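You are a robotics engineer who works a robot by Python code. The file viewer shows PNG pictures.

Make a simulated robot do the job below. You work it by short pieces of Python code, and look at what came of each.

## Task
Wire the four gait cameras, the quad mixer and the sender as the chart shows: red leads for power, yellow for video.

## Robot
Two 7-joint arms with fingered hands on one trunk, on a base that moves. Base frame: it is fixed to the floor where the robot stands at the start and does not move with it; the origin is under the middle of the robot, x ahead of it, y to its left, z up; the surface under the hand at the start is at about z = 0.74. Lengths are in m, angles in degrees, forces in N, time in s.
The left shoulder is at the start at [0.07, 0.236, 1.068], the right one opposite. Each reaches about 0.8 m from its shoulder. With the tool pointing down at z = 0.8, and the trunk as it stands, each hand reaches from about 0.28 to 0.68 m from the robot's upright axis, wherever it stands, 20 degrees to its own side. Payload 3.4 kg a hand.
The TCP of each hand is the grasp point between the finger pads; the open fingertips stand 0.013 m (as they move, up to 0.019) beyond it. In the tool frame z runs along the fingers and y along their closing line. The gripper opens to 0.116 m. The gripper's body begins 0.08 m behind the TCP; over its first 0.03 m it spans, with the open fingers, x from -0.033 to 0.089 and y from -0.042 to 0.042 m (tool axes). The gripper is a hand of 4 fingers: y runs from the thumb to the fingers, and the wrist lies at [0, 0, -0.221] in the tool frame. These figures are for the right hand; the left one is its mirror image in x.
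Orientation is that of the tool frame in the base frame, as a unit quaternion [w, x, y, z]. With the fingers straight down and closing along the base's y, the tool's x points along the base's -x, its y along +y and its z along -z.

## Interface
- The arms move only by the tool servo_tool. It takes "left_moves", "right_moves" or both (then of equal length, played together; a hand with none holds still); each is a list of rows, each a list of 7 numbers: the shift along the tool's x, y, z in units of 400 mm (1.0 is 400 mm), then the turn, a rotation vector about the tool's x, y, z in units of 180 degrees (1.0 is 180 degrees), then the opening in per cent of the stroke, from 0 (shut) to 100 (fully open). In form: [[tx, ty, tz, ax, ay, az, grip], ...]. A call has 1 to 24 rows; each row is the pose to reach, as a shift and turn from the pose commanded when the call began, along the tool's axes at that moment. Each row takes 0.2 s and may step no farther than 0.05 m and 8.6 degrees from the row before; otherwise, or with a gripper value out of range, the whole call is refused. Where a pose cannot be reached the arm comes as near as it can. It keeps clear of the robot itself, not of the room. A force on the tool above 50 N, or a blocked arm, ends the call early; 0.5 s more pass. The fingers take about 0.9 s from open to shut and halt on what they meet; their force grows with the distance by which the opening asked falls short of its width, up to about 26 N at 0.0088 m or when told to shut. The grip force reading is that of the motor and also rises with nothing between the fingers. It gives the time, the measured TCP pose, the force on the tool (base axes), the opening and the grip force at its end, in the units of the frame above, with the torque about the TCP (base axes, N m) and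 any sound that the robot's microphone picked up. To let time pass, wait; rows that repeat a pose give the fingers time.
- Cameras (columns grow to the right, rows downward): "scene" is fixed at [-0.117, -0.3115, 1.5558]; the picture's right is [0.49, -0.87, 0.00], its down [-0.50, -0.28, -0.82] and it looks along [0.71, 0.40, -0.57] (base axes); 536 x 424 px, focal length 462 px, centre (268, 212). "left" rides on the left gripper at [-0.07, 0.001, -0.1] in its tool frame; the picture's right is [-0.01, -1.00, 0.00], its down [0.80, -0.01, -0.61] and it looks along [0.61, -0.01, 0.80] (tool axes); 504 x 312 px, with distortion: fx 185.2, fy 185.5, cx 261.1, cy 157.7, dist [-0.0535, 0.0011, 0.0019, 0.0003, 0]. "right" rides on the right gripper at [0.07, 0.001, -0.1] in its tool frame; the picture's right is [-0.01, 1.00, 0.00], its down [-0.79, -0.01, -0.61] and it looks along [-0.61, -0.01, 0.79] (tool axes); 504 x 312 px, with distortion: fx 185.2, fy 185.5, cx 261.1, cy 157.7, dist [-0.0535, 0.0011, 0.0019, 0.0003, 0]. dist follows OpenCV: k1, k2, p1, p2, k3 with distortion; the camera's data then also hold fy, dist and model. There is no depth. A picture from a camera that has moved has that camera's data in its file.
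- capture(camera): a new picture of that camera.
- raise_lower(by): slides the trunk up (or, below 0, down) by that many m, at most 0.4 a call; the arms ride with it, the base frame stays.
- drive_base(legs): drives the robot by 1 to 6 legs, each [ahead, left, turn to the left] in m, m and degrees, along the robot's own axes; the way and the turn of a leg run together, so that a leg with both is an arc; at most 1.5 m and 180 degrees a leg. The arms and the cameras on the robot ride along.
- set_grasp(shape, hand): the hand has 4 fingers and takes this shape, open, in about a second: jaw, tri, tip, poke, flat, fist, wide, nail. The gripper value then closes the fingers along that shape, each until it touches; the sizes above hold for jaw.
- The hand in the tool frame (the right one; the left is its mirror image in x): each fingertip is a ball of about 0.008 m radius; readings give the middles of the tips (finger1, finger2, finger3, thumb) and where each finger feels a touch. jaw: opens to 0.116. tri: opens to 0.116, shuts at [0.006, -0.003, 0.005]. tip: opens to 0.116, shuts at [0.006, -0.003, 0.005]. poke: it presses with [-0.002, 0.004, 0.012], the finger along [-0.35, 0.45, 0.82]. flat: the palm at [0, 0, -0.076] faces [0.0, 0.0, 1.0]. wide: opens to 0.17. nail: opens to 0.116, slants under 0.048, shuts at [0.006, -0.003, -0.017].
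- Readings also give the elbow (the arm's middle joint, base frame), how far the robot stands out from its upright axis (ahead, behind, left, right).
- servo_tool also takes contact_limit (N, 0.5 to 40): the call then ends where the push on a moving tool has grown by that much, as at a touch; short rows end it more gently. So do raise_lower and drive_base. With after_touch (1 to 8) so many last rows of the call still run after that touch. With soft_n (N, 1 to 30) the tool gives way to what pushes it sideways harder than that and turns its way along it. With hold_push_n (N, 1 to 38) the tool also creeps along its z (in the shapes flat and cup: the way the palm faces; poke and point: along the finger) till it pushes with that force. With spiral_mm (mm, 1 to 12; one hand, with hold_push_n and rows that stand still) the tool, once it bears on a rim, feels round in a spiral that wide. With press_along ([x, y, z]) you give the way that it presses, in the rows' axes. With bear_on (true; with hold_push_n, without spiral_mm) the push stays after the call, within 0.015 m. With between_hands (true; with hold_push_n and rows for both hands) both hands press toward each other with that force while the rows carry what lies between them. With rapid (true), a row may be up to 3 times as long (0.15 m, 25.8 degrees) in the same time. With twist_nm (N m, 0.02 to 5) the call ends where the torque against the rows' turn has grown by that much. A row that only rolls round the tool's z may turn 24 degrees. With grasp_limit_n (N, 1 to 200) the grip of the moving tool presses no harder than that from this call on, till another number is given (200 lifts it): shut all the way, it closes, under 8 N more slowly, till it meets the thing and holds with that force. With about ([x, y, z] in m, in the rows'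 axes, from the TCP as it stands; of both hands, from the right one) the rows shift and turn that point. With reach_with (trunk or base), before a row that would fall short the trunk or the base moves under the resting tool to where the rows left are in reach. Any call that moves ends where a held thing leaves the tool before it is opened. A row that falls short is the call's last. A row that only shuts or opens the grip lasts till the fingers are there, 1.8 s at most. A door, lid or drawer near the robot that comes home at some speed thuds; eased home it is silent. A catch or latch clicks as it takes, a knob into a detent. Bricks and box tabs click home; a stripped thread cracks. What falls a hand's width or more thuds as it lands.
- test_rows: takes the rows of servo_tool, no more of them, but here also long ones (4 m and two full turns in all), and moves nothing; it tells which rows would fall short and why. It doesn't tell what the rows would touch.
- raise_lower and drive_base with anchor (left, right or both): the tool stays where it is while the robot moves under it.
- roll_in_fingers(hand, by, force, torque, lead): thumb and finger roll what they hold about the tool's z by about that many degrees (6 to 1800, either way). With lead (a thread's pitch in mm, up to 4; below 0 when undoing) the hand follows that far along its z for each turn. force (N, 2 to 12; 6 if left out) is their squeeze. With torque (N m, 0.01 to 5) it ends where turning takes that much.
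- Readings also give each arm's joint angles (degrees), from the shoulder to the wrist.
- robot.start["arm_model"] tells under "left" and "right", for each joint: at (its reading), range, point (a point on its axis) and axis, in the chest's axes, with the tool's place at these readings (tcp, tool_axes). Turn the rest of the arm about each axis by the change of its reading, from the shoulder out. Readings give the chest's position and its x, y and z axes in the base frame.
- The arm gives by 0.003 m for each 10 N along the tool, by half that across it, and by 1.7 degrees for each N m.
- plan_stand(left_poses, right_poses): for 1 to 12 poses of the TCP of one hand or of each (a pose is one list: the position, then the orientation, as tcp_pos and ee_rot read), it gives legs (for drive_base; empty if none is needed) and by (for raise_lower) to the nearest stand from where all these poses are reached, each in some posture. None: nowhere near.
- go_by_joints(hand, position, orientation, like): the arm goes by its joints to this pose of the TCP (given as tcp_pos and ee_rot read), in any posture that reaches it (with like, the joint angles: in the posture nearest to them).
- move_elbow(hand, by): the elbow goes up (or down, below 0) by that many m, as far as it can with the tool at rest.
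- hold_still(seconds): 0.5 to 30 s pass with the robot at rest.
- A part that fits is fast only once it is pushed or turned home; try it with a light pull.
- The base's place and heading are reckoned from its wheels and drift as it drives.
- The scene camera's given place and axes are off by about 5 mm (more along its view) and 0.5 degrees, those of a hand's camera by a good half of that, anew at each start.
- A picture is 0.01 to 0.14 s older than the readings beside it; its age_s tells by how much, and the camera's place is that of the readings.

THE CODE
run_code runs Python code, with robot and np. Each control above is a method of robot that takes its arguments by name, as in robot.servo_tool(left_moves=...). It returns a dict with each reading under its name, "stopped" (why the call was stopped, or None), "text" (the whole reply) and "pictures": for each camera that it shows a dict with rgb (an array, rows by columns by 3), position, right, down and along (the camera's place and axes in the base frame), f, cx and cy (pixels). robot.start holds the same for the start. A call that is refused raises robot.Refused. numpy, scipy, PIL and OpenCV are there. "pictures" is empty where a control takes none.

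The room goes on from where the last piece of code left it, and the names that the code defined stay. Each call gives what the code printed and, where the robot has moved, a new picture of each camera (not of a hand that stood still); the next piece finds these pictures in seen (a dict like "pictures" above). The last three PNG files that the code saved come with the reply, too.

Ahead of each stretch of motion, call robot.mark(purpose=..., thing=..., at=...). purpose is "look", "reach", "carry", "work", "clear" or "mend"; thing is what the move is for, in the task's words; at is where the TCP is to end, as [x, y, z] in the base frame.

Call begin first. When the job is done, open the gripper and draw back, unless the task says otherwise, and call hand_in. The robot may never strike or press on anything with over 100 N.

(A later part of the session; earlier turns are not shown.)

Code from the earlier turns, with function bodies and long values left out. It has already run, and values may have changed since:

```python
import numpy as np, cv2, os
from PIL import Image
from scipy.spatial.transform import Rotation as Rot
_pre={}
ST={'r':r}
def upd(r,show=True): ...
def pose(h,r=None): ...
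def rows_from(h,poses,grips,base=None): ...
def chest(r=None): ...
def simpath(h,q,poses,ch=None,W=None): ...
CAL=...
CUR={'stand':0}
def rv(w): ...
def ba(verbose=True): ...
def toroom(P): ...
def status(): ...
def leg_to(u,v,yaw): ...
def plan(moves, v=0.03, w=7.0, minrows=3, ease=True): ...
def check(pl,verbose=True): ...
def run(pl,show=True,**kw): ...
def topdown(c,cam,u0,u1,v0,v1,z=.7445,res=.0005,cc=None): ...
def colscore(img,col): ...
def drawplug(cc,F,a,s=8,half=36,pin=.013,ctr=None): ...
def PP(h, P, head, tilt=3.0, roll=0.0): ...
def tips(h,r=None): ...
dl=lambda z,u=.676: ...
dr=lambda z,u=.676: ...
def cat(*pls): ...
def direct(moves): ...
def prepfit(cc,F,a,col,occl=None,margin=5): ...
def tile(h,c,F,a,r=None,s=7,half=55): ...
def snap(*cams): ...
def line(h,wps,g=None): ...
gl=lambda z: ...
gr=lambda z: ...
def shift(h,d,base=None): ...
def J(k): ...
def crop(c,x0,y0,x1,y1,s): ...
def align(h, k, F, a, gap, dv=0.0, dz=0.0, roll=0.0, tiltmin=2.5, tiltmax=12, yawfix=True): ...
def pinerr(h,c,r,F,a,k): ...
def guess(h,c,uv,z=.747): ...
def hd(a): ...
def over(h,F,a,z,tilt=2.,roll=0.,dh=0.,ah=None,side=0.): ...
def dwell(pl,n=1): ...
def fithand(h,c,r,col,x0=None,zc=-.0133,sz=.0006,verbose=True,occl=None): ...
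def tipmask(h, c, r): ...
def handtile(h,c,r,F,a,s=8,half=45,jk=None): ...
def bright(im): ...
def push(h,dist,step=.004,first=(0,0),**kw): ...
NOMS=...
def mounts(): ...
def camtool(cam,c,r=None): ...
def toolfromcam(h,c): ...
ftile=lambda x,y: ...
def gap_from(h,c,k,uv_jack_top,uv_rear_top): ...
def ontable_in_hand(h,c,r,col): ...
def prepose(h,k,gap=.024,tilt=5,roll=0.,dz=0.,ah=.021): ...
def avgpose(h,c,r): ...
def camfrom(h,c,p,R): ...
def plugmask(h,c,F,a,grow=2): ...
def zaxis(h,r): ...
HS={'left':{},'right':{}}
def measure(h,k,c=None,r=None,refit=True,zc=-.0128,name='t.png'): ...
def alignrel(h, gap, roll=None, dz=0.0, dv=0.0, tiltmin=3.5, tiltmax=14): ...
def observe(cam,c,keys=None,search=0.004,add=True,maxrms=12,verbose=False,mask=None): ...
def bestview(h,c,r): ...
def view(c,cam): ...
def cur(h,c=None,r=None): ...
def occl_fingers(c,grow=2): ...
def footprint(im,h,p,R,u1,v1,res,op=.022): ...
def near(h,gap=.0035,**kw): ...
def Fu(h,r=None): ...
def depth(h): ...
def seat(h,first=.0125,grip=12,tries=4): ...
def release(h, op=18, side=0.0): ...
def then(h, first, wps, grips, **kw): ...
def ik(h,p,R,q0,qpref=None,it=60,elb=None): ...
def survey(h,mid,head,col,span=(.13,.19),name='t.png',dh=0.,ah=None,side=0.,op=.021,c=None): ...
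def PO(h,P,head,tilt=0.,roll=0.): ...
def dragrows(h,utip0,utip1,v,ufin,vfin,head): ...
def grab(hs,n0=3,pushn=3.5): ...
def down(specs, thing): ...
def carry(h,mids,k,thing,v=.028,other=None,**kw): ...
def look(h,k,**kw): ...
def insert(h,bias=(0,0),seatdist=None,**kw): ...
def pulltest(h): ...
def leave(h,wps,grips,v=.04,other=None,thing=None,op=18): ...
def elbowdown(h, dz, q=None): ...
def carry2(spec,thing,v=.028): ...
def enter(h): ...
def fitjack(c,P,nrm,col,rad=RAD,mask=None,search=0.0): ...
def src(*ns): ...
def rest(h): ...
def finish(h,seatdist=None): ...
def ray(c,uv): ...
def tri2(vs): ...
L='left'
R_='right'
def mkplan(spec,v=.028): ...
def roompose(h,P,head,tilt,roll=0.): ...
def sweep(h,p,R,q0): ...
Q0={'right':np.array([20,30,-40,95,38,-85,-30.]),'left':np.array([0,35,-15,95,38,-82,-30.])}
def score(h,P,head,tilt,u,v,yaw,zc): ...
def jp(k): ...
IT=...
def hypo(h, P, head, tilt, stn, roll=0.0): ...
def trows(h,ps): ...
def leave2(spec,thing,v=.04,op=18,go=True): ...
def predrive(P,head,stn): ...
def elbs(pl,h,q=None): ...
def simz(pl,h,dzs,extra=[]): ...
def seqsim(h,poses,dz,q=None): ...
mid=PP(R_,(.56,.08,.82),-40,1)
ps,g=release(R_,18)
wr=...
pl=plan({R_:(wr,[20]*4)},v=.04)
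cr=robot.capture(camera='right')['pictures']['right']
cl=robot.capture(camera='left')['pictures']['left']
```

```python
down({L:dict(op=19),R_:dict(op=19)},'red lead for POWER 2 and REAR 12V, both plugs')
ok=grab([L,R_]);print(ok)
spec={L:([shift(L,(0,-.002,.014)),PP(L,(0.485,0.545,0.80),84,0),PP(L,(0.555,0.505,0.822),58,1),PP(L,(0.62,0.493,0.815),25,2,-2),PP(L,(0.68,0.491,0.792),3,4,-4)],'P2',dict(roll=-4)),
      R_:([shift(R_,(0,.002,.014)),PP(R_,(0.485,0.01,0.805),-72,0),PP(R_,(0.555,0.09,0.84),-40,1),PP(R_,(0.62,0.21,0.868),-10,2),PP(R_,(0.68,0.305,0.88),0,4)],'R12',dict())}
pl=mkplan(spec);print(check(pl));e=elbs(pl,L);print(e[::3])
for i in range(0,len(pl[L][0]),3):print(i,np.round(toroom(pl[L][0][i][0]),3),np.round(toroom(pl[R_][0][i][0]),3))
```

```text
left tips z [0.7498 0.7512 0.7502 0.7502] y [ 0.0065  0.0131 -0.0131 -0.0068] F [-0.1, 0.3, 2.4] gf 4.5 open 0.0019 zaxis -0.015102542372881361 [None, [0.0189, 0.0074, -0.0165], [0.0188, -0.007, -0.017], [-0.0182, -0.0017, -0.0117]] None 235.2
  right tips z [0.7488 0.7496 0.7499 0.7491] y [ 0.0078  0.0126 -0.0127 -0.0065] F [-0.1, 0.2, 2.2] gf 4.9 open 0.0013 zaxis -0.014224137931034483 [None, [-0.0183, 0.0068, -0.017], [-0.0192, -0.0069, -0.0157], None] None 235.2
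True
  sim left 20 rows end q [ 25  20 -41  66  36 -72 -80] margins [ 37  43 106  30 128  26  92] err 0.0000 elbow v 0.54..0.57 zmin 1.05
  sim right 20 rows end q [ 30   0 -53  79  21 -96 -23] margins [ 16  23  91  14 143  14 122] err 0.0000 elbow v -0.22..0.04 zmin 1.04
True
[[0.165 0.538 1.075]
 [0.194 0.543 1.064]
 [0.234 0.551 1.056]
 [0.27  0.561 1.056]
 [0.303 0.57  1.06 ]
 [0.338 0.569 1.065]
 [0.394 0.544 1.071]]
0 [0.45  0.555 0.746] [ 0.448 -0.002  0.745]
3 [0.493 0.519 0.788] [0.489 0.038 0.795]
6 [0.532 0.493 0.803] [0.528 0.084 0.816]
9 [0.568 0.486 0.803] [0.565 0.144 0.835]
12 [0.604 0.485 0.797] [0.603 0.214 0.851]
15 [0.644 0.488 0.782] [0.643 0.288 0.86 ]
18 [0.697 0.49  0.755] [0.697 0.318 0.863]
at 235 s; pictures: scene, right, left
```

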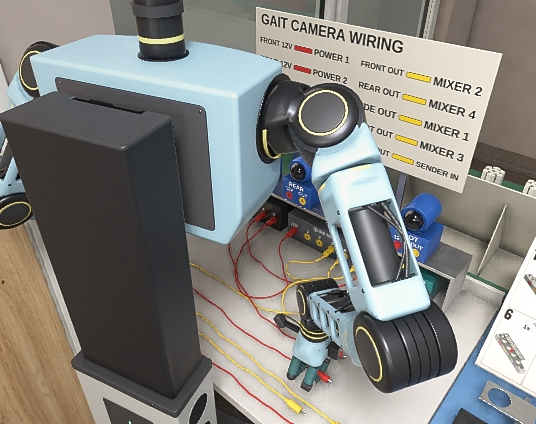

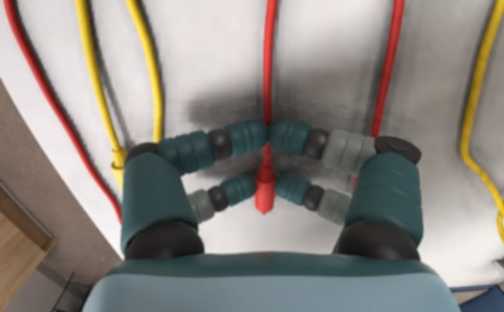

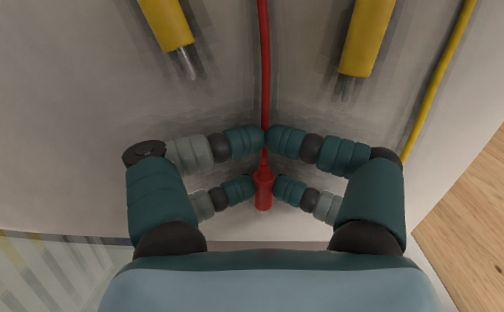

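```python
def testpl(pl):
    t=robot.test_rows(**{h+'_moves':rows_from(h,list(ps)[-24:],list(g)[-24:]) for h,(ps,g) in pl.items()})['text'];print(t.split('\n')[0][:400]);return t.startswith('every row')
assert testpl(pl)
carry2(spec,'red lead to POWER 2 and REAR 12V')
```

```text
every row is in reach
  sim left 20 rows end q [ 25  20 -41  66  36 -72 -80] margins [ 37  43 106  30 128  26  92] err 0.0000 elbow v 0.54..0.57 zmin 1.05
  sim right 20 rows end q [ 30   0 -53  79  21 -96 -23] margins [ 16  23  91  14 143  14 122] err 0.0000 elbow v -0.22..0.04 zmin 1.04
t 240.4 stopped: None | base [0.3124, 0.1352, 4.5] chest [0.3191, 0.135, 1.2989] {'left_touch': [None, [0.0198, 0.0074, -0.0172], [0.019, -0.0067, -0.0173], None], 'right_touch': [None, [-0.0175, 0.0061, -0.0157], [-0.0191, -0.0066, -0.0166], None], "left joints allow a turn about the tool's z of": [100.0, -210.0], "right joints allow a turn about the tool's z of": [60.0, -170.0]}
  left uvz [0.6948 0.4888 0.7541] q [ 25  21 -42  68  36 -72 -79] elb [0.394 0.544 1.069] F [-0.7  0.5 -0.6] open 0.0019 gf 5.0
  right uvz [0.6982 0.319  0.8616] q [ 30   0 -53  79  20 -96 -22] elb [0.555 0.042 1.072] F [-0.1  0.4 -0.6] open 0.0013 gf 5.1
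  miss left [-1.7 -0.8 -1.3] mm [-0.1 -0.1 -0.3]
  miss right [ 1.5  1.  -1.6] mm [-0.3 -0.1 -0.1]
at 241 s; pictures: scene, right, left
```

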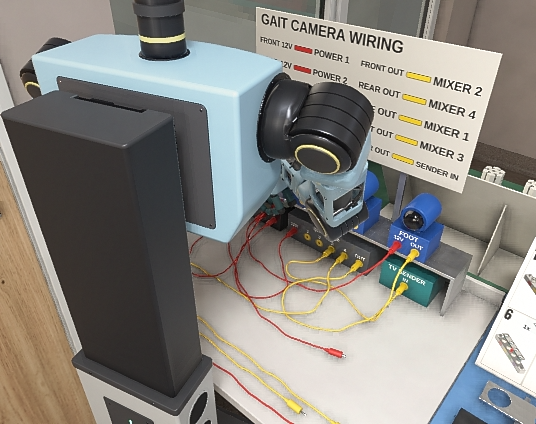

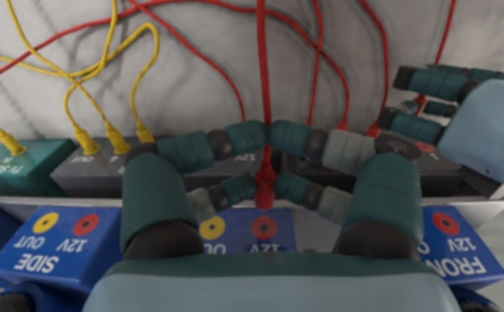

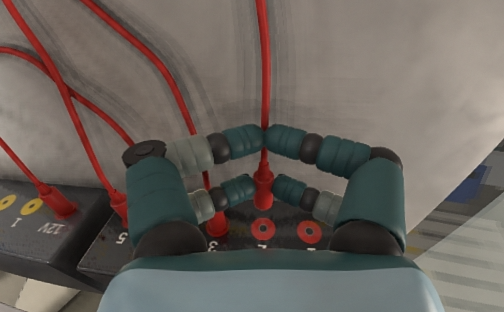

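```python
d=look('left','P2',name='s.png');d=look('right','R12',name='t.png');print(CAL['stand'])
```

```text
in hand left ahead 20.2 y -0.8 z -14.2 yaw -0.9 pitch(down) 2.0 grow -0.04 rms 0.076 touch [[0.0198, 0.0074, -0.0172], [0.019, -0.0067, -0.0173]]
  axis z from touch -0.01627981651376147
  ring d [0.2 0.4] amp 89 rms 0.3 rad 0.0111 n 39 | pin-jack mm [-26.5  -0.1  -1. ] axis yaw 0.8 up 2.0
  in hand right ahead 19.2 y 0.3 z -14.2 yaw -2.5 pitch(down) 4.8 grow -0.05 rms 0.076 touch [[-0.0175, 0.0061, -0.0157], [-0.0191, -0.0066, -0.0166]]
  axis z from touch -0.0140146017699115
  ring d [0.1 0.4] amp 71 rms 0.1 rad 0.0108 n 39 | pin-jack mm [-24.6  -0.2  -2.2] axis yaw -2.5 up -0.7
{1: array([-0.0034, -0.0053, -0.0072]), 2: array([-0.0024, -0.0034, -0.0019])}
at 241 s; pictures: s.png, t.png
```

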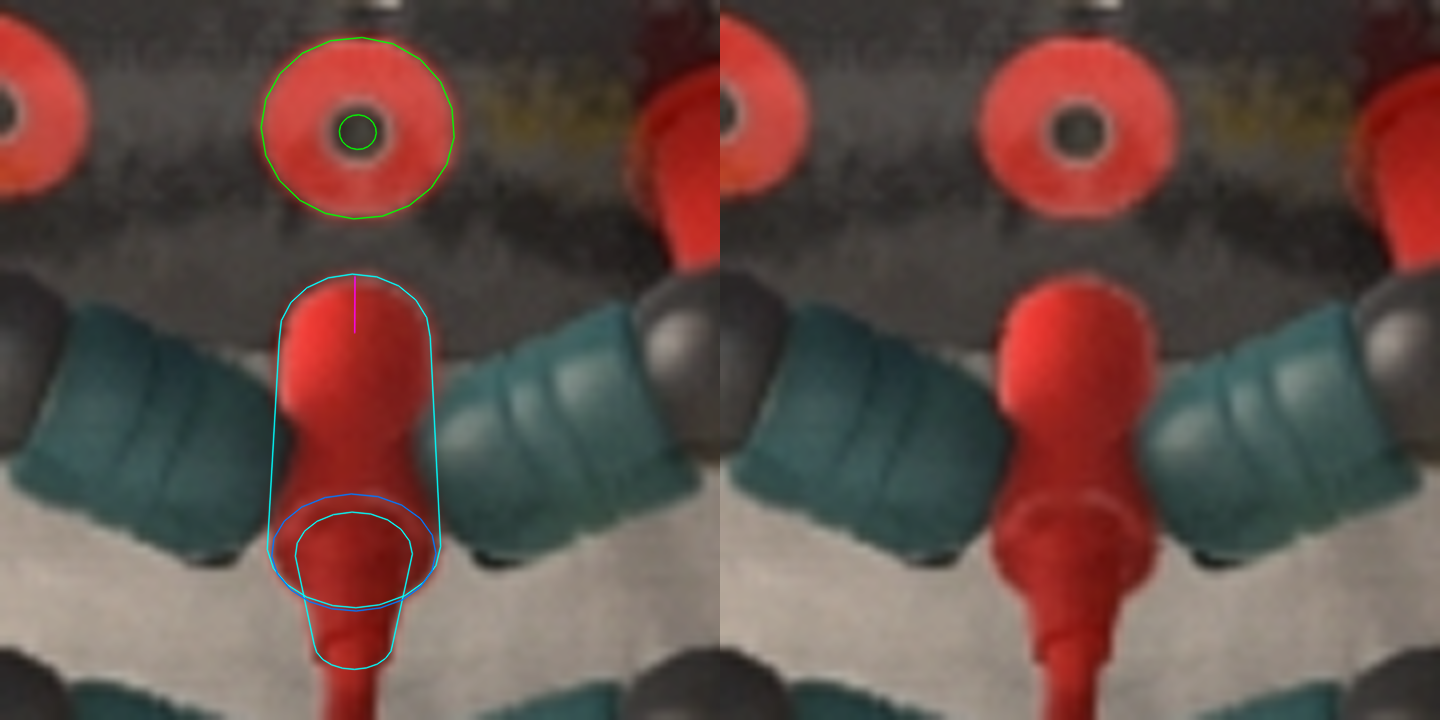

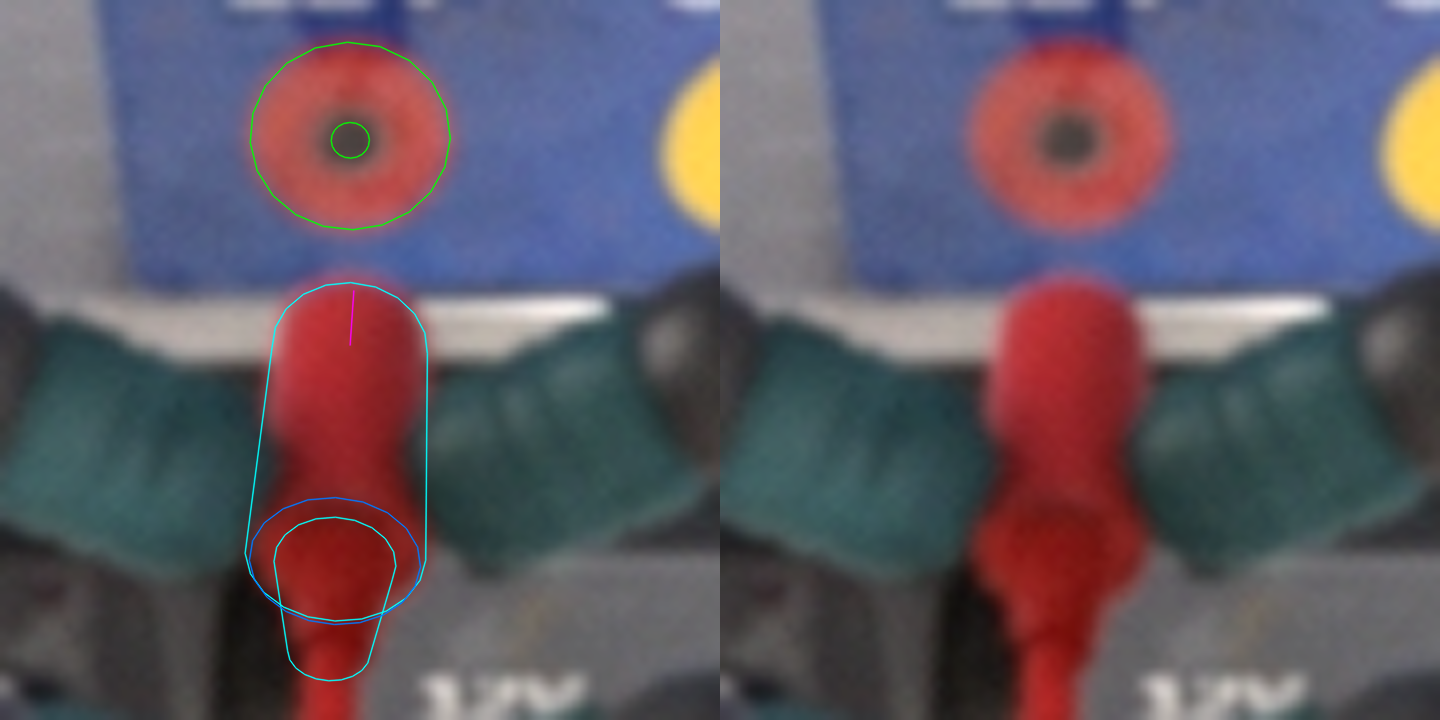

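```python
ok=insert('right');print(ok)
if ok:
    Image.open('a.png').save('b.png')
    ok=insert('left',bias=(.0003,0));print(ok)
status()
```

```text
ring d [0.3 1.6] amp 47 rms 0.2 rad 0.0106 n 24 | pin-jack mm [-3.8  1.1 -0.1] axis yaw 0.2 up 0.2
  enter: depth 2.3 F [-5.7 -0.5 -0.2] gf 5.1  None
  went [7.9 2.7 0.6] F [-16.7  -0.7   3.1] M [-0.04, -0.32, -0.04] gf 11.8 |  {'left_touch': [None, [0.0187, 0.0063, -0.0167], [0.0181, -0.0072, -0.0172], None], 'right_touch': [None, [-0.0177, 0.0064, -0.0166], [-0.019, -0.0062, -0.0167], None], 'heard': 'snap'}
  seat: depth 10.2
  pull 8.3 mm -> -1.3 N None
  pull 10.1 mm -> 1.7 N None
  pull 10.9 mm -> 4.6 N None
True
  ring d [0.4 0.6] amp 53 rms 0.2 rad 0.0107 n 29 | pin-jack mm [-2.5  1.  -1. ] axis yaw 0.2 up 1.4
  enter: depth 4.0 F [-4.7  0.8 -0.6] gf 5.3  None
  went [ 8.  -0.7  2.6] F [-11.3   0.4   1.9] M [-0.01, -0.18, 0.03] gf 11.8 |  {'left_touch': [None, [0.0177, 0.0067, -0.0175], [0.0194, -0.0063, -0.0174], None], 'right_touch': [None, [-0.0187, 0.0065, -0.0159], [-0.0195, -0.0058, -0.0162], None], 'heard': 'snap'}
  seat: depth 11.9
  pull 6.0 mm -> 0.8 N None
  pull 6.9 mm -> 4.2 N None
True
t 255.9 stopped: None | base [0.3125, 0.1352, 4.5] chest [0.3222, 0.1362, 1.2989] {'left_touch': [None, [0.0178, 0.0055, -0.0167], [0.0191, -0.0073, -0.0158], None], 'right_touch': [None, [-0.0177, 0.0062, -0.016], [-0.0188, -0.0058, -0.0166], None], "left joints allow a turn about the tool's z of": [90.0, -260.0]}
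  left uvz [0.7315 0.4898 0.7566] q [ 32  16 -42  56  36 -71 -83] elb [0.428 0.527 1.081] F [ 4.2  1.5 -0.2] open 0.001 gf 11.9
  right uvz [0.7301 0.3156 0.8643] q [ 34   0 -52  75  22 -94 -28] elb [0.571 0.042 1.079] F [2.5 1.  1.2] open 0.0003 gf 12.1
at 256 s; pictures: scene, right, left, b.png, a.png
```

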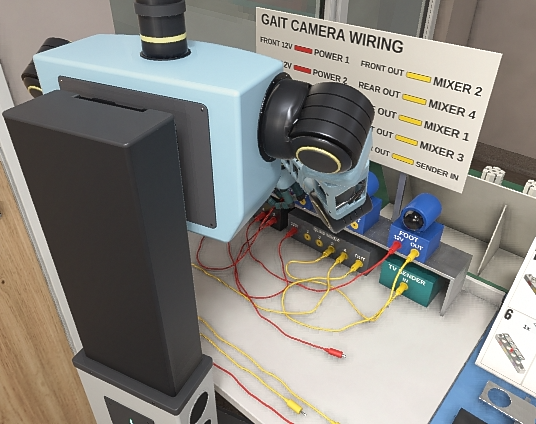

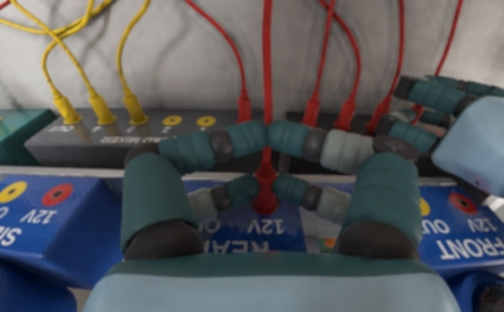

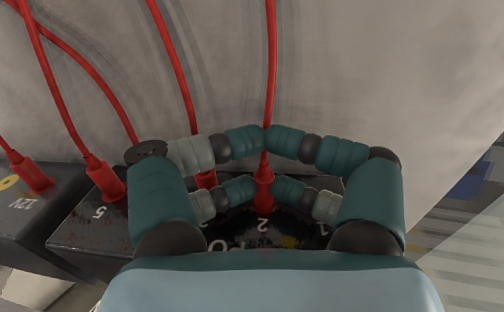

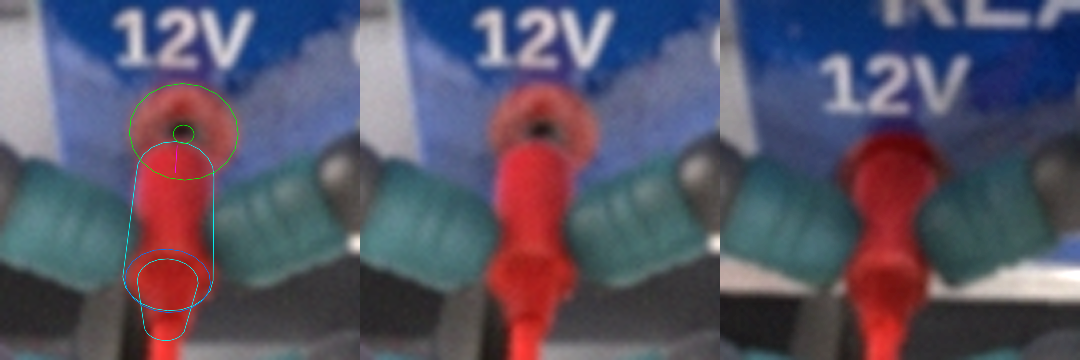

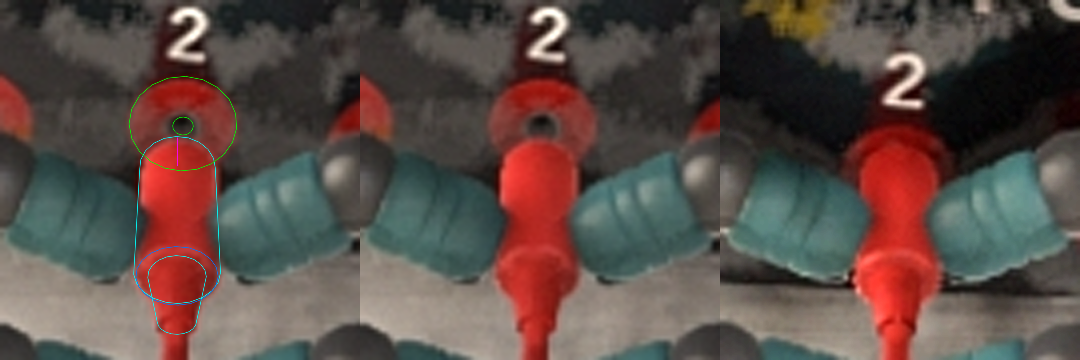

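```python
def score(h,P,head,tilt,u,v,yaw,zc):
    Rb=Rot.from_euler('z',yaw,degrees=True).as_matrix();o=np.array([u,v,zc]);rg=_pre[h][5];p,R=roompose(h,P,head,tilt);b=(-99,None,None)
    for q,pts in sweep(h,(p-o)@Rb,Rb.T@R,Q0[h]):
        el=Rb@pts[3]+o;m=min((q-rg[:,0]).min(),(rg[:,1]-q).min(),q[3]-20,((.60 if el[0]<.28 else .63)-el[1])*400,(el[2]-.86)*300,q[1]+10)
        if m>b[0]:b=(m,q,el)
    return b
sub=[i for i in IT if i[0] in('rM2','rS12','lM1','lRO','lP1','lFO','3r','2r','1r','3l','2l','1l')]
print(' '*28,' '.join('%4s'%i[0] for i in sub))
for stn in[(.285,.19,15,1.299),(.285,.19,15,1.25),(.285,.19,8,1.299),(.285,.175,8,1.299),(.27,.175,6,1.299),(.27,.175,3,1.299),(.285,.19,3,1.299),(.25,.175,6,1.28)]:
    print('%-28s'%(stn,),' '.join('%4.0f'%score(*i[1:],*stn)[0] for i in sub))
sc=seen['scene'];Image.fromarray(topdown(sc,'scene',0.30,0.80,-0.25,0.50,res=.0006)).save('t.png')
```

```text
rS12  rM2   3r   2r   1r  lM1  lRO  lP1  lFO   3l   2l   1l
(0.285, 0.19, 15, 1.299)       43   31   28   27   34   -1   16   30   28   29   21   21
(0.285, 0.19, 15, 1.25)        37   36   16   15   22    7   18   31   21   20   18   15
(0.285, 0.19, 8, 1.299)        40   21   27   26   31   12   26   33   25   22   16   15
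(0.285, 0.175, 8, 1.299)       37   18   26   26   30   15   29   35   26   21   17   13
(0.27, 0.175, 6, 1.299)        33   12   26   26   29   16   30   36   26   22   17   14
(0.27, 0.175, 3, 1.299)        29    7   26   26   29   21   35   38   27   19   14   10
(0.285, 0.19, 3, 1.299)        33   13   27   26   30   20   34   35   23   17   12   10
(0.25, 0.175, 6, 1.28)         33   12   22   22   24   14   28   36   26   25   17   13
at 256 s; pictures: t.png
```

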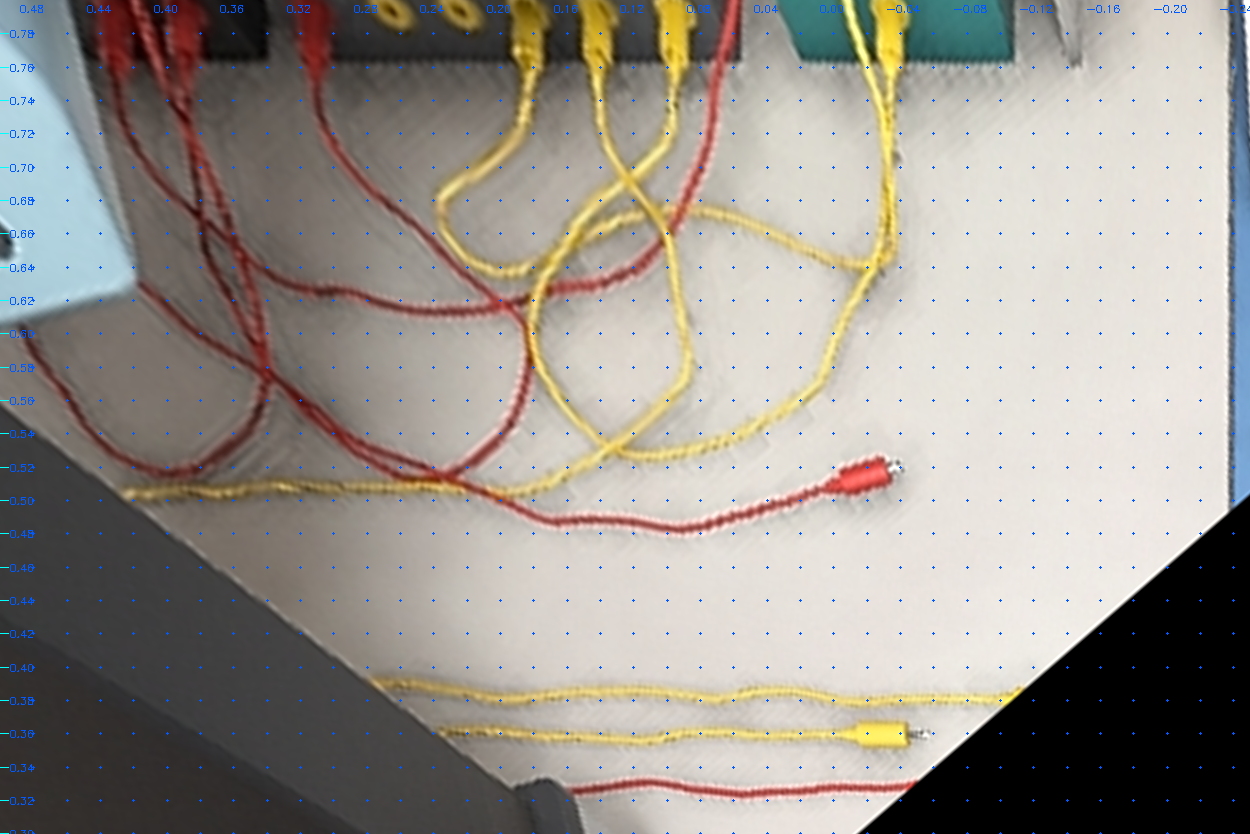

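```python
C_=(.28,.182,7.)
Pr,hr=predrive((.382,-.118,.792),-90,C_);print(Pr,hr)
spec={L:([PP(L,(.715,.492,.815),5,3,-2),PP(L,(.60,.49,.83),40,1),PP(L,(.47,.484,.812),82,0),PP(L,(.408,.48,.788),90,0)],[20]*4),
      R_:([PP(R_,(.70,.285,.906),-5,3),PP(R_,(.61,.17,.872),-25,2),PP(R_,(.51,.02,.825),-60,0),PP(R_,Pr,hr,0)],[20]*4)}
pl=leave2(spec,'',go=False);e=elbs(pl,L);print(e[-1],e[:,1].max());assert testpl(pl)
leave2(spec,'plugs in POWER 2 and REAR 12V, on to the yellow lead for FRONT OUT')
robot.mark(purpose="reach",thing="yellow lead for FRONT OUT and MIXER 2",at=[float(x) for x in PP(R_,(.382,-.118,.792),-90,0)[0]])
r=upd(robot.drive_base(legs=[leg_to(*C_)],anchor='left'))
```

```text
(np.float64(0.4337169658140436), np.float64(-0.09056481623668425), 0.792) -81.62142809096936
  sim left 19 rows end q [-39  31 -17 122  11 -75  15] margins [ 27  38 105  21 127  25  88] err 0.0000 elbow v 0.53..0.57 zmin 1.06
  sim right 19 rows end q [-61  65 -22 128   5 -49  71] margins [  5  24  95  12 142   9 101] err 0.0000 elbow v -0.28..0.04 zmin 1.04
[0.13  0.531 1.097] 0.569
every row is in reach
  sim left 19 rows end q [-39  31 -17 122  11 -75  15] margins [ 27  38 105  21 127  25  88] err 0.0000 elbow v 0.53..0.57 zmin 1.06
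  sim right 19 rows end q [-61  65 -22 128   5 -49  71] margins [  5  24  95  12 142   9 101] err 0.0000 elbow v -0.28..0.04 zmin 1.04
t 261.2 stopped: None | base [0.3124, 0.1352, 4.5] chest [0.316, 0.132, 1.2969] {"left joints allow a turn about the tool's z of": [230.0, -90.0], "right joints allow a turn about the tool's z of": [110.0, -260.0]}
  left uvz [0.4055 0.461  0.7723] q [-40  29 -16 123  11 -76  13] elb [0.127 0.52  1.093] F [-0.3 -0.5  0.3] open 0.0221 gf 0.2
  right uvz [ 0.4287 -0.0702  0.7748] q [-66  56 -15 128   8 -51  60] elb [ 0.349 -0.271  1.207] F [-0.8 -1.2  0.2] open 0.0229 gf 0.1
  miss left [-2.5  0.   1.3] mm [ 0.1  0.1 -0.2]
  miss right [-2.2  1.5 -0.2] mm [ 0.3  0.2 -0.3]
t 263.2 stopped: None | base [0.3157, 0.1257, -3.3] chest [0.3149, 0.1277, 1.298] {}
  left uvz [0.4054 0.4614 0.7713] q [-51  30  -8 125  13 -70  17] elb [0.141 0.536 1.122] F [-0.5  0.1 -0.2] open 0.0221 gf 0.0
  right uvz [ 0.3915 -0.0948  0.7731] q [-66  56 -15 128   8 -51  60] elb [ 0.282 -0.283  1.21 ] F [-0.8  0.3 -0.3] open 0.0229 gf 0.0
at 263 s; pictures: scene, right, left
```

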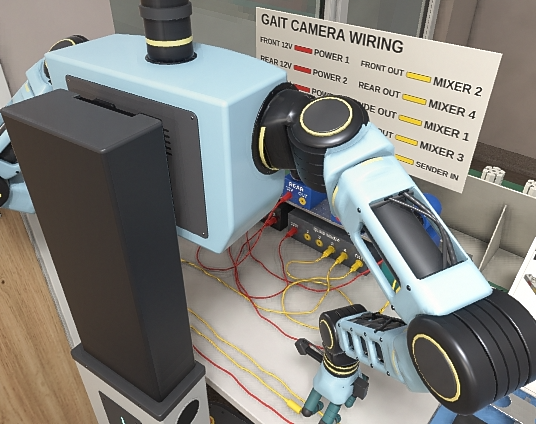

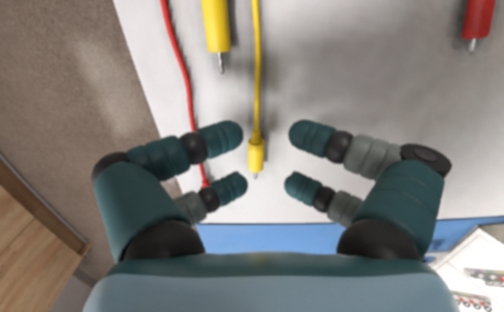

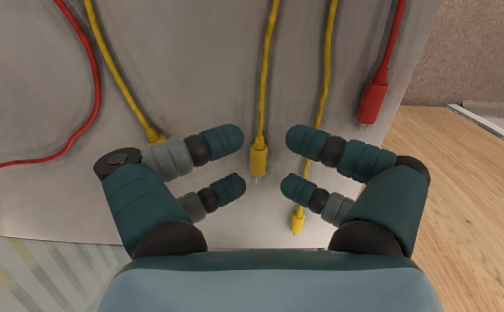

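```python
CAL['stand'][3]=(CAL['stand'][2]+CAL['stand'][1])/2;CUR['stand']=3
cr=robot.capture(camera='right')['pictures']['right'];cl=robot.capture(camera='left')['pictures']['left']
print(cl['position'],seen['left']['position'],cr['position'],seen['right']['position'])
F,a=survey('right',guess('right',cur('right',cr),(256,155))[:2],-90,'y',c=cr,name='t.png',span=(.08,.11))
F,a=survey('left',guess('left',cur('left',cl),(258,160))[:2],90,'y',c=cl,name='s.png',span=(.08,.11))
mv={h:([over(h,HS[h]['tF'],HS[h]['ta'],z,0) for z in(.771,.7525,.746)],[19]*3) for h in(L,R_)}
pl=plan(mv,v=.018);check(pl);testpl(pl)
```

```text
[0.4726 0.3114 0.8718] [0.4726 0.3114 0.8718] [ 0.3825 -0.0946  0.8733] [ 0.3825 -0.0946  0.8733]
  plug mid (0.3833, -0.1193) head -93.1 grow -0.31 rms 0.080 []
  plug mid (0.4089, 0.4885) head 87.2 grow -0.04 rms 0.083 []
  sim left 4 rows end q [-45  29 -12 115  12 -64  14] margins [ 17  52 135  21 151  46 156] err 0.0000 elbow v 0.53..0.54 zmin 1.11
  sim right 4 rows end q [-57  49 -21 117   7 -48  58] margins [  2  72 126  18 157  64 112] err 0.0000 elbow v -0.28..-0.26 zmin 1.17
every row is in reach
at 263 s; pictures: scene, t.png, s.png
```

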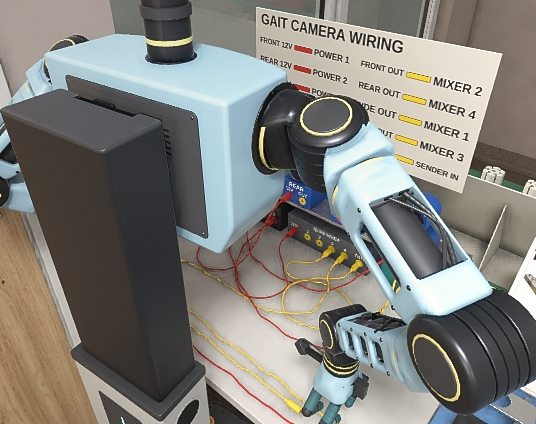

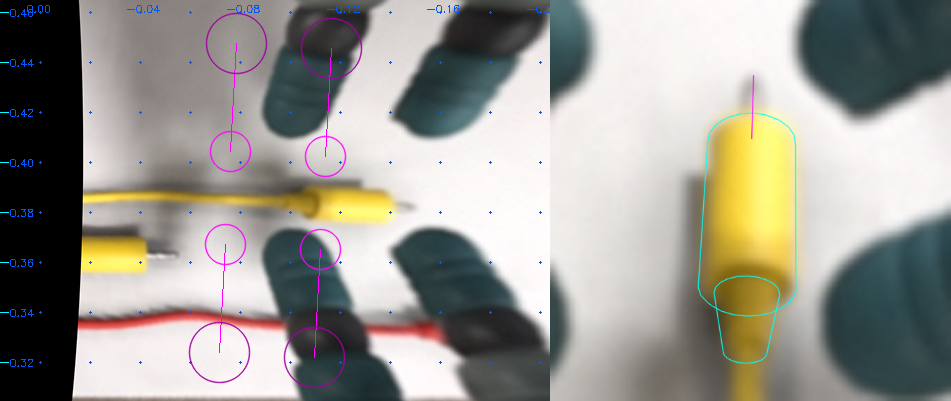

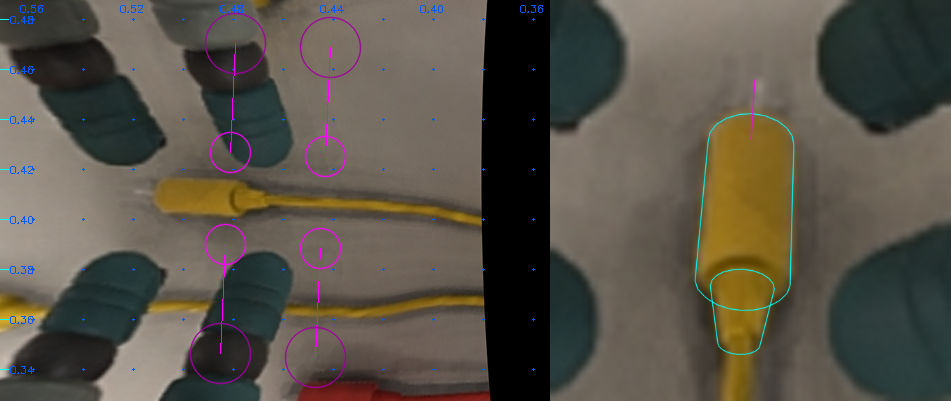

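```python
down({L:dict(op=19),R_:dict(op=19)},'yellow lead for FRONT OUT and MIXER 2, both plugs')
ok=grab([L,R_]);print(ok)
spec={L:([shift(L,(0.001,-.002,.014)),PP(L,(0.452,0.472,0.80),80,0),PP(L,(0.53,0.458,0.845),52,1),PP(L,(0.61,0.443,0.876),20,2),PP(L,(0.675,0.434,0.883),2,4)],'FO',dict()),
      R_:([shift(R_,(0.002,.003,.014)),PP(R_,(0.43,-0.07,0.795),-80,0),PP(R_,(0.515,0.04,0.828),-48,1),PP(R_,(0.60,0.16,0.828),-12,2,-1),PP(R_,(0.677,0.207,0.798),0,4,-2.5)],'M2',dict(roll=-2.5))}
pl=mkplan(spec);print(check(pl));e=elbs(pl,L);print(e[::4]);testpl(pl)
```

```text
left tips z [0.7502 0.7507 0.7507 0.7483] y [ 0.0074  0.0132 -0.0125 -0.0051] F [0.1, 0.3, 2.1] gf 5.2 open 0.0 zaxis -0.013662698412698411 [None, [0.0183, 0.0073, -0.0157], [0.0187, -0.0058, -0.0162], None] None 267.1
  right tips z [0.7517 0.7509 0.7503 0.7517] y [ 0.0076  0.0116 -0.0107 -0.0071] F [1.0, 0.6, 3.8] gf 5.1 open 0.001 zaxis -0.01507 [None, [-0.0187, 0.0064, -0.0166], [-0.0188, -0.0059, -0.016], None] None 267.1
True
  sim left 20 rows end q [ 19  33 -37 100  35 -92 -61] margins [ 19  53 110  18 129  21 111] err 0.0000 elbow v 0.54..0.59 zmin 1.08
  sim right 20 rows end q [ 27   5 -62  68  22 -79 -29] margins [ 10  28  84  13 142  21 105] err 0.0000 elbow v -0.28..-0.03 zmin 1.04
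True
[[0.15  0.535 1.113]
 [0.197 0.558 1.092]
 [0.256 0.579 1.081]
 [0.314 0.588 1.078]
 [0.375 0.58  1.079]]
every row is in reach
at 267 s; pictures: scene, right, left
```

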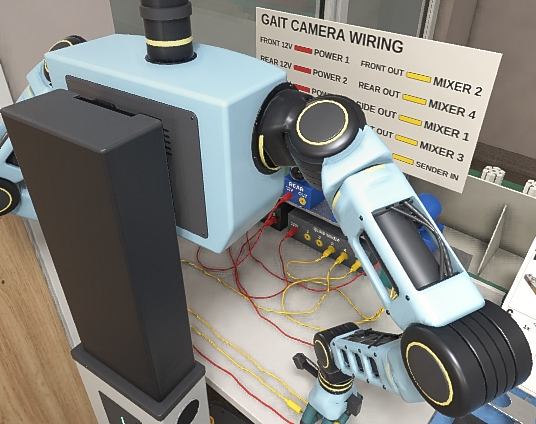

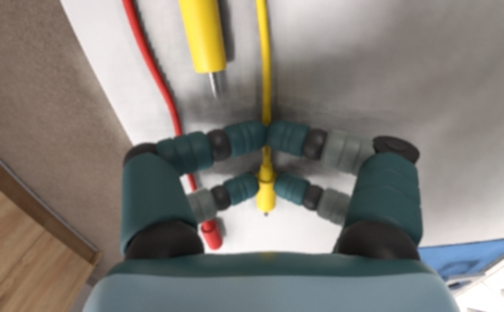

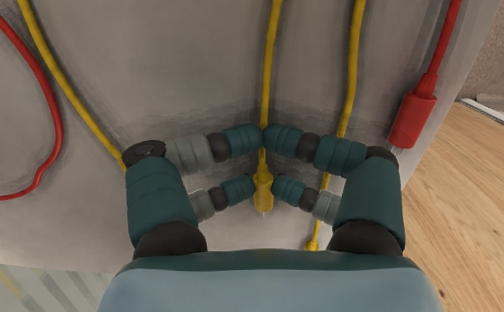

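```python
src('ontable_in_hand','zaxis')
c=seen[R_];Image.fromarray(np.hstack([bright(crop(c,218,155,308,245,8)),bright(crop(NOMS[R_][-7][0],218,155,308,245,8))])).save('t.png')
print(toroom(pose(R_)[0]),toroom(avgpose(R_,c,ST['r'])[0]),ST['r']['right_fingertips'])
F_,a_,x_=fithand(R_,c,ST['r'],'y',zc=-.0143)
```

```text
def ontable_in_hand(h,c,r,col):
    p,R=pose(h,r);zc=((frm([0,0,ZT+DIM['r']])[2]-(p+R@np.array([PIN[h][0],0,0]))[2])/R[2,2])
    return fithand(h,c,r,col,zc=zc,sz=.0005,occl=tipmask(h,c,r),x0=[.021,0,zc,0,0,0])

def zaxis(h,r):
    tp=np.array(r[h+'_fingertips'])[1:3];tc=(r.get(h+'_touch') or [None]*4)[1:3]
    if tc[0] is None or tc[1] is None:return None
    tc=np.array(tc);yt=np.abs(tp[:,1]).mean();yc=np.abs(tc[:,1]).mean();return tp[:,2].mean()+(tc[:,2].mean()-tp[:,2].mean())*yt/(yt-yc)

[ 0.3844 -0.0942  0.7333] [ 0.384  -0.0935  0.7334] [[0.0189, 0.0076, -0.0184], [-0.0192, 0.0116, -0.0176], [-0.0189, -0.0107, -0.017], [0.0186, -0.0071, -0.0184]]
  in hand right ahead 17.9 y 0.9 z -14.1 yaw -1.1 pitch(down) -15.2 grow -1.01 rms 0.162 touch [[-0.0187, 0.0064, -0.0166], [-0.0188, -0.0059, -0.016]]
at 267 s; pictures: t.png
```

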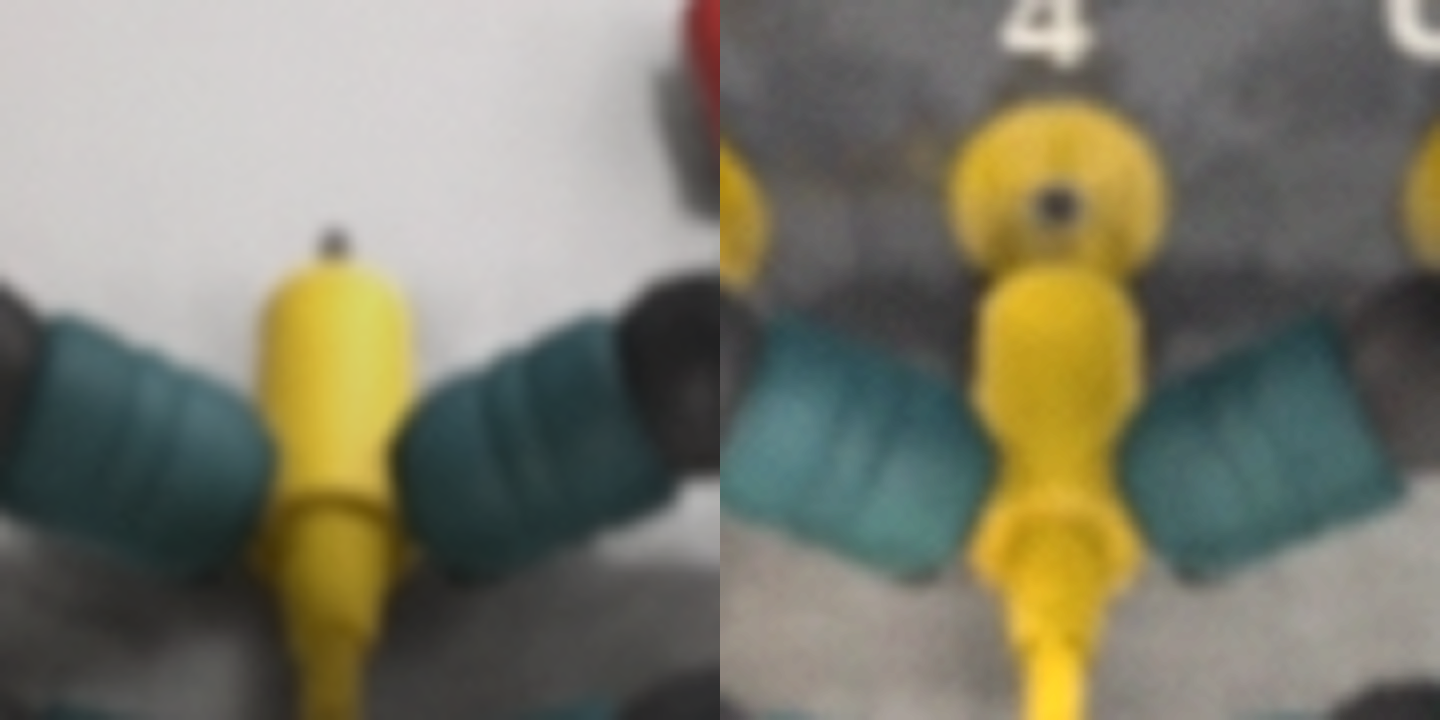

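```python
carry2(spec,'yellow lead to FRONT OUT and MIXER 2')
```

```text
sim left 20 rows end q [ 19  33 -37 100  35 -92 -61] margins [ 19  53 110  18 129  21 111] err 0.0000 elbow v 0.54..0.59 zmin 1.08
  sim right 20 rows end q [ 27   5 -62  68  22 -79 -29] margins [ 10  28  84  13 142  21 105] err 0.0000 elbow v -0.28..-0.03 zmin 1.04
t 272.5 stopped: None | base [0.3157, 0.1257, -3.3] chest [0.3186, 0.1287, 1.2984] {'left_touch': [None, [0.0177, 0.0071, -0.0148], [0.0194, -0.0052, -0.016], None], "left joints allow a turn about the tool's z of": [130.0, -180.0], "right joints allow a turn about the tool's z of": [120.0, -160.0]}
  left uvz [0.6917 0.4326 0.8613] q [ 19  33 -38 101  36 -92 -60] elb [0.404 0.572 1.081] F [-0.9  0.  -0.4] open 0.0 gf 5.4
  right uvz [0.6926 0.2094 0.7528] q [ 27   6 -62  68  22 -79 -29] elb [ 0.519 -0.029  1.059] F [-0.1 -0.  -0.3] open 0.0 gf 4.9
  miss left [-0.1 -1.2 -1.5] mm [-0.2  0.1 -0.1]
  miss right [ 0.9 -0.6 -2.2] mm [-0.1  0.2 -0.1]
at 272 s; pictures: scene, right, left
```

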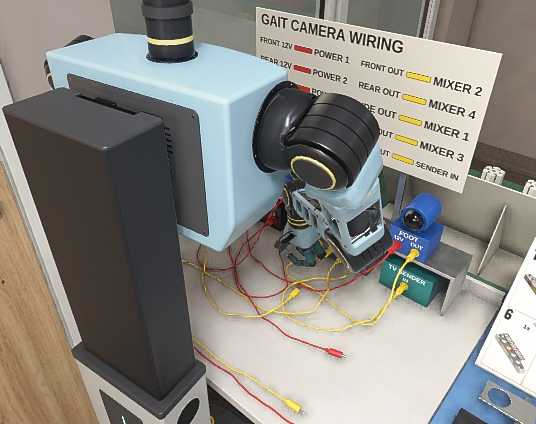

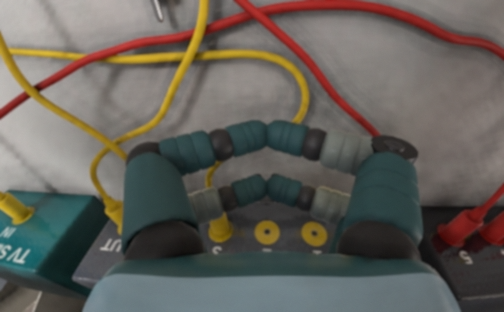

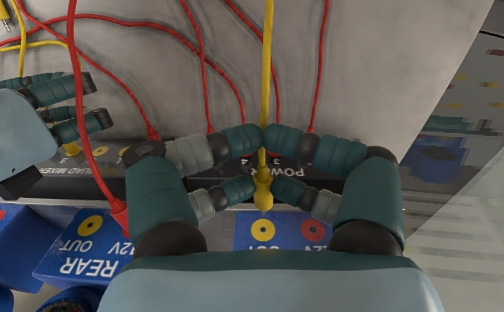

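```python
o_=observe('left',seen['left'],search=.012);o2=observe('right',seen['right'],search=.012)
print({k:np.round(f['d']*1000,1) for k,f in {**o_,**o2}.items()});ba(False);print(CAL['stand'])
d=measure('left','FO',seen['left'],zc=-.0143,name='s.png')
sc=seen['scene'];Image.fromarray(topdown(sc,'scene',0.30,0.80,-0.15,0.50,res=.0005)).save('t.png')
```

```text
{'F12': array([-0.5,  0.9]), 'FO': array([0. , 0.9]), 'RO': array([0.2, 0.8]), 'M1': array([-0.2, -0.8]), 'M2': array([-0.3, -0.7])}
{1: array([-0.0032, -0.0053, -0.0072]), 2: array([-0.0022, -0.0033, -0.0019]), 3: array([-0.0026, -0.0041, -0.0005])}
  in hand left ahead 21.3 y -0.5 z -14.3 yaw -3.1 pitch(down) 6.0 grow 0.03 rms 0.099 touch [[0.0177, 0.0071, -0.0148], [0.0194, -0.0052, -0.016]]
  axis z from touch -0.012875746268656719
  ring d [ 0.  -0.3] amp 169 rms 0.2 rad 0.0109 n 40 | pin-jack mm [-23.9   1.2  -2.1] axis yaw 3.2 up -2.1
at 272 s; pictures: s.png, t.png
```

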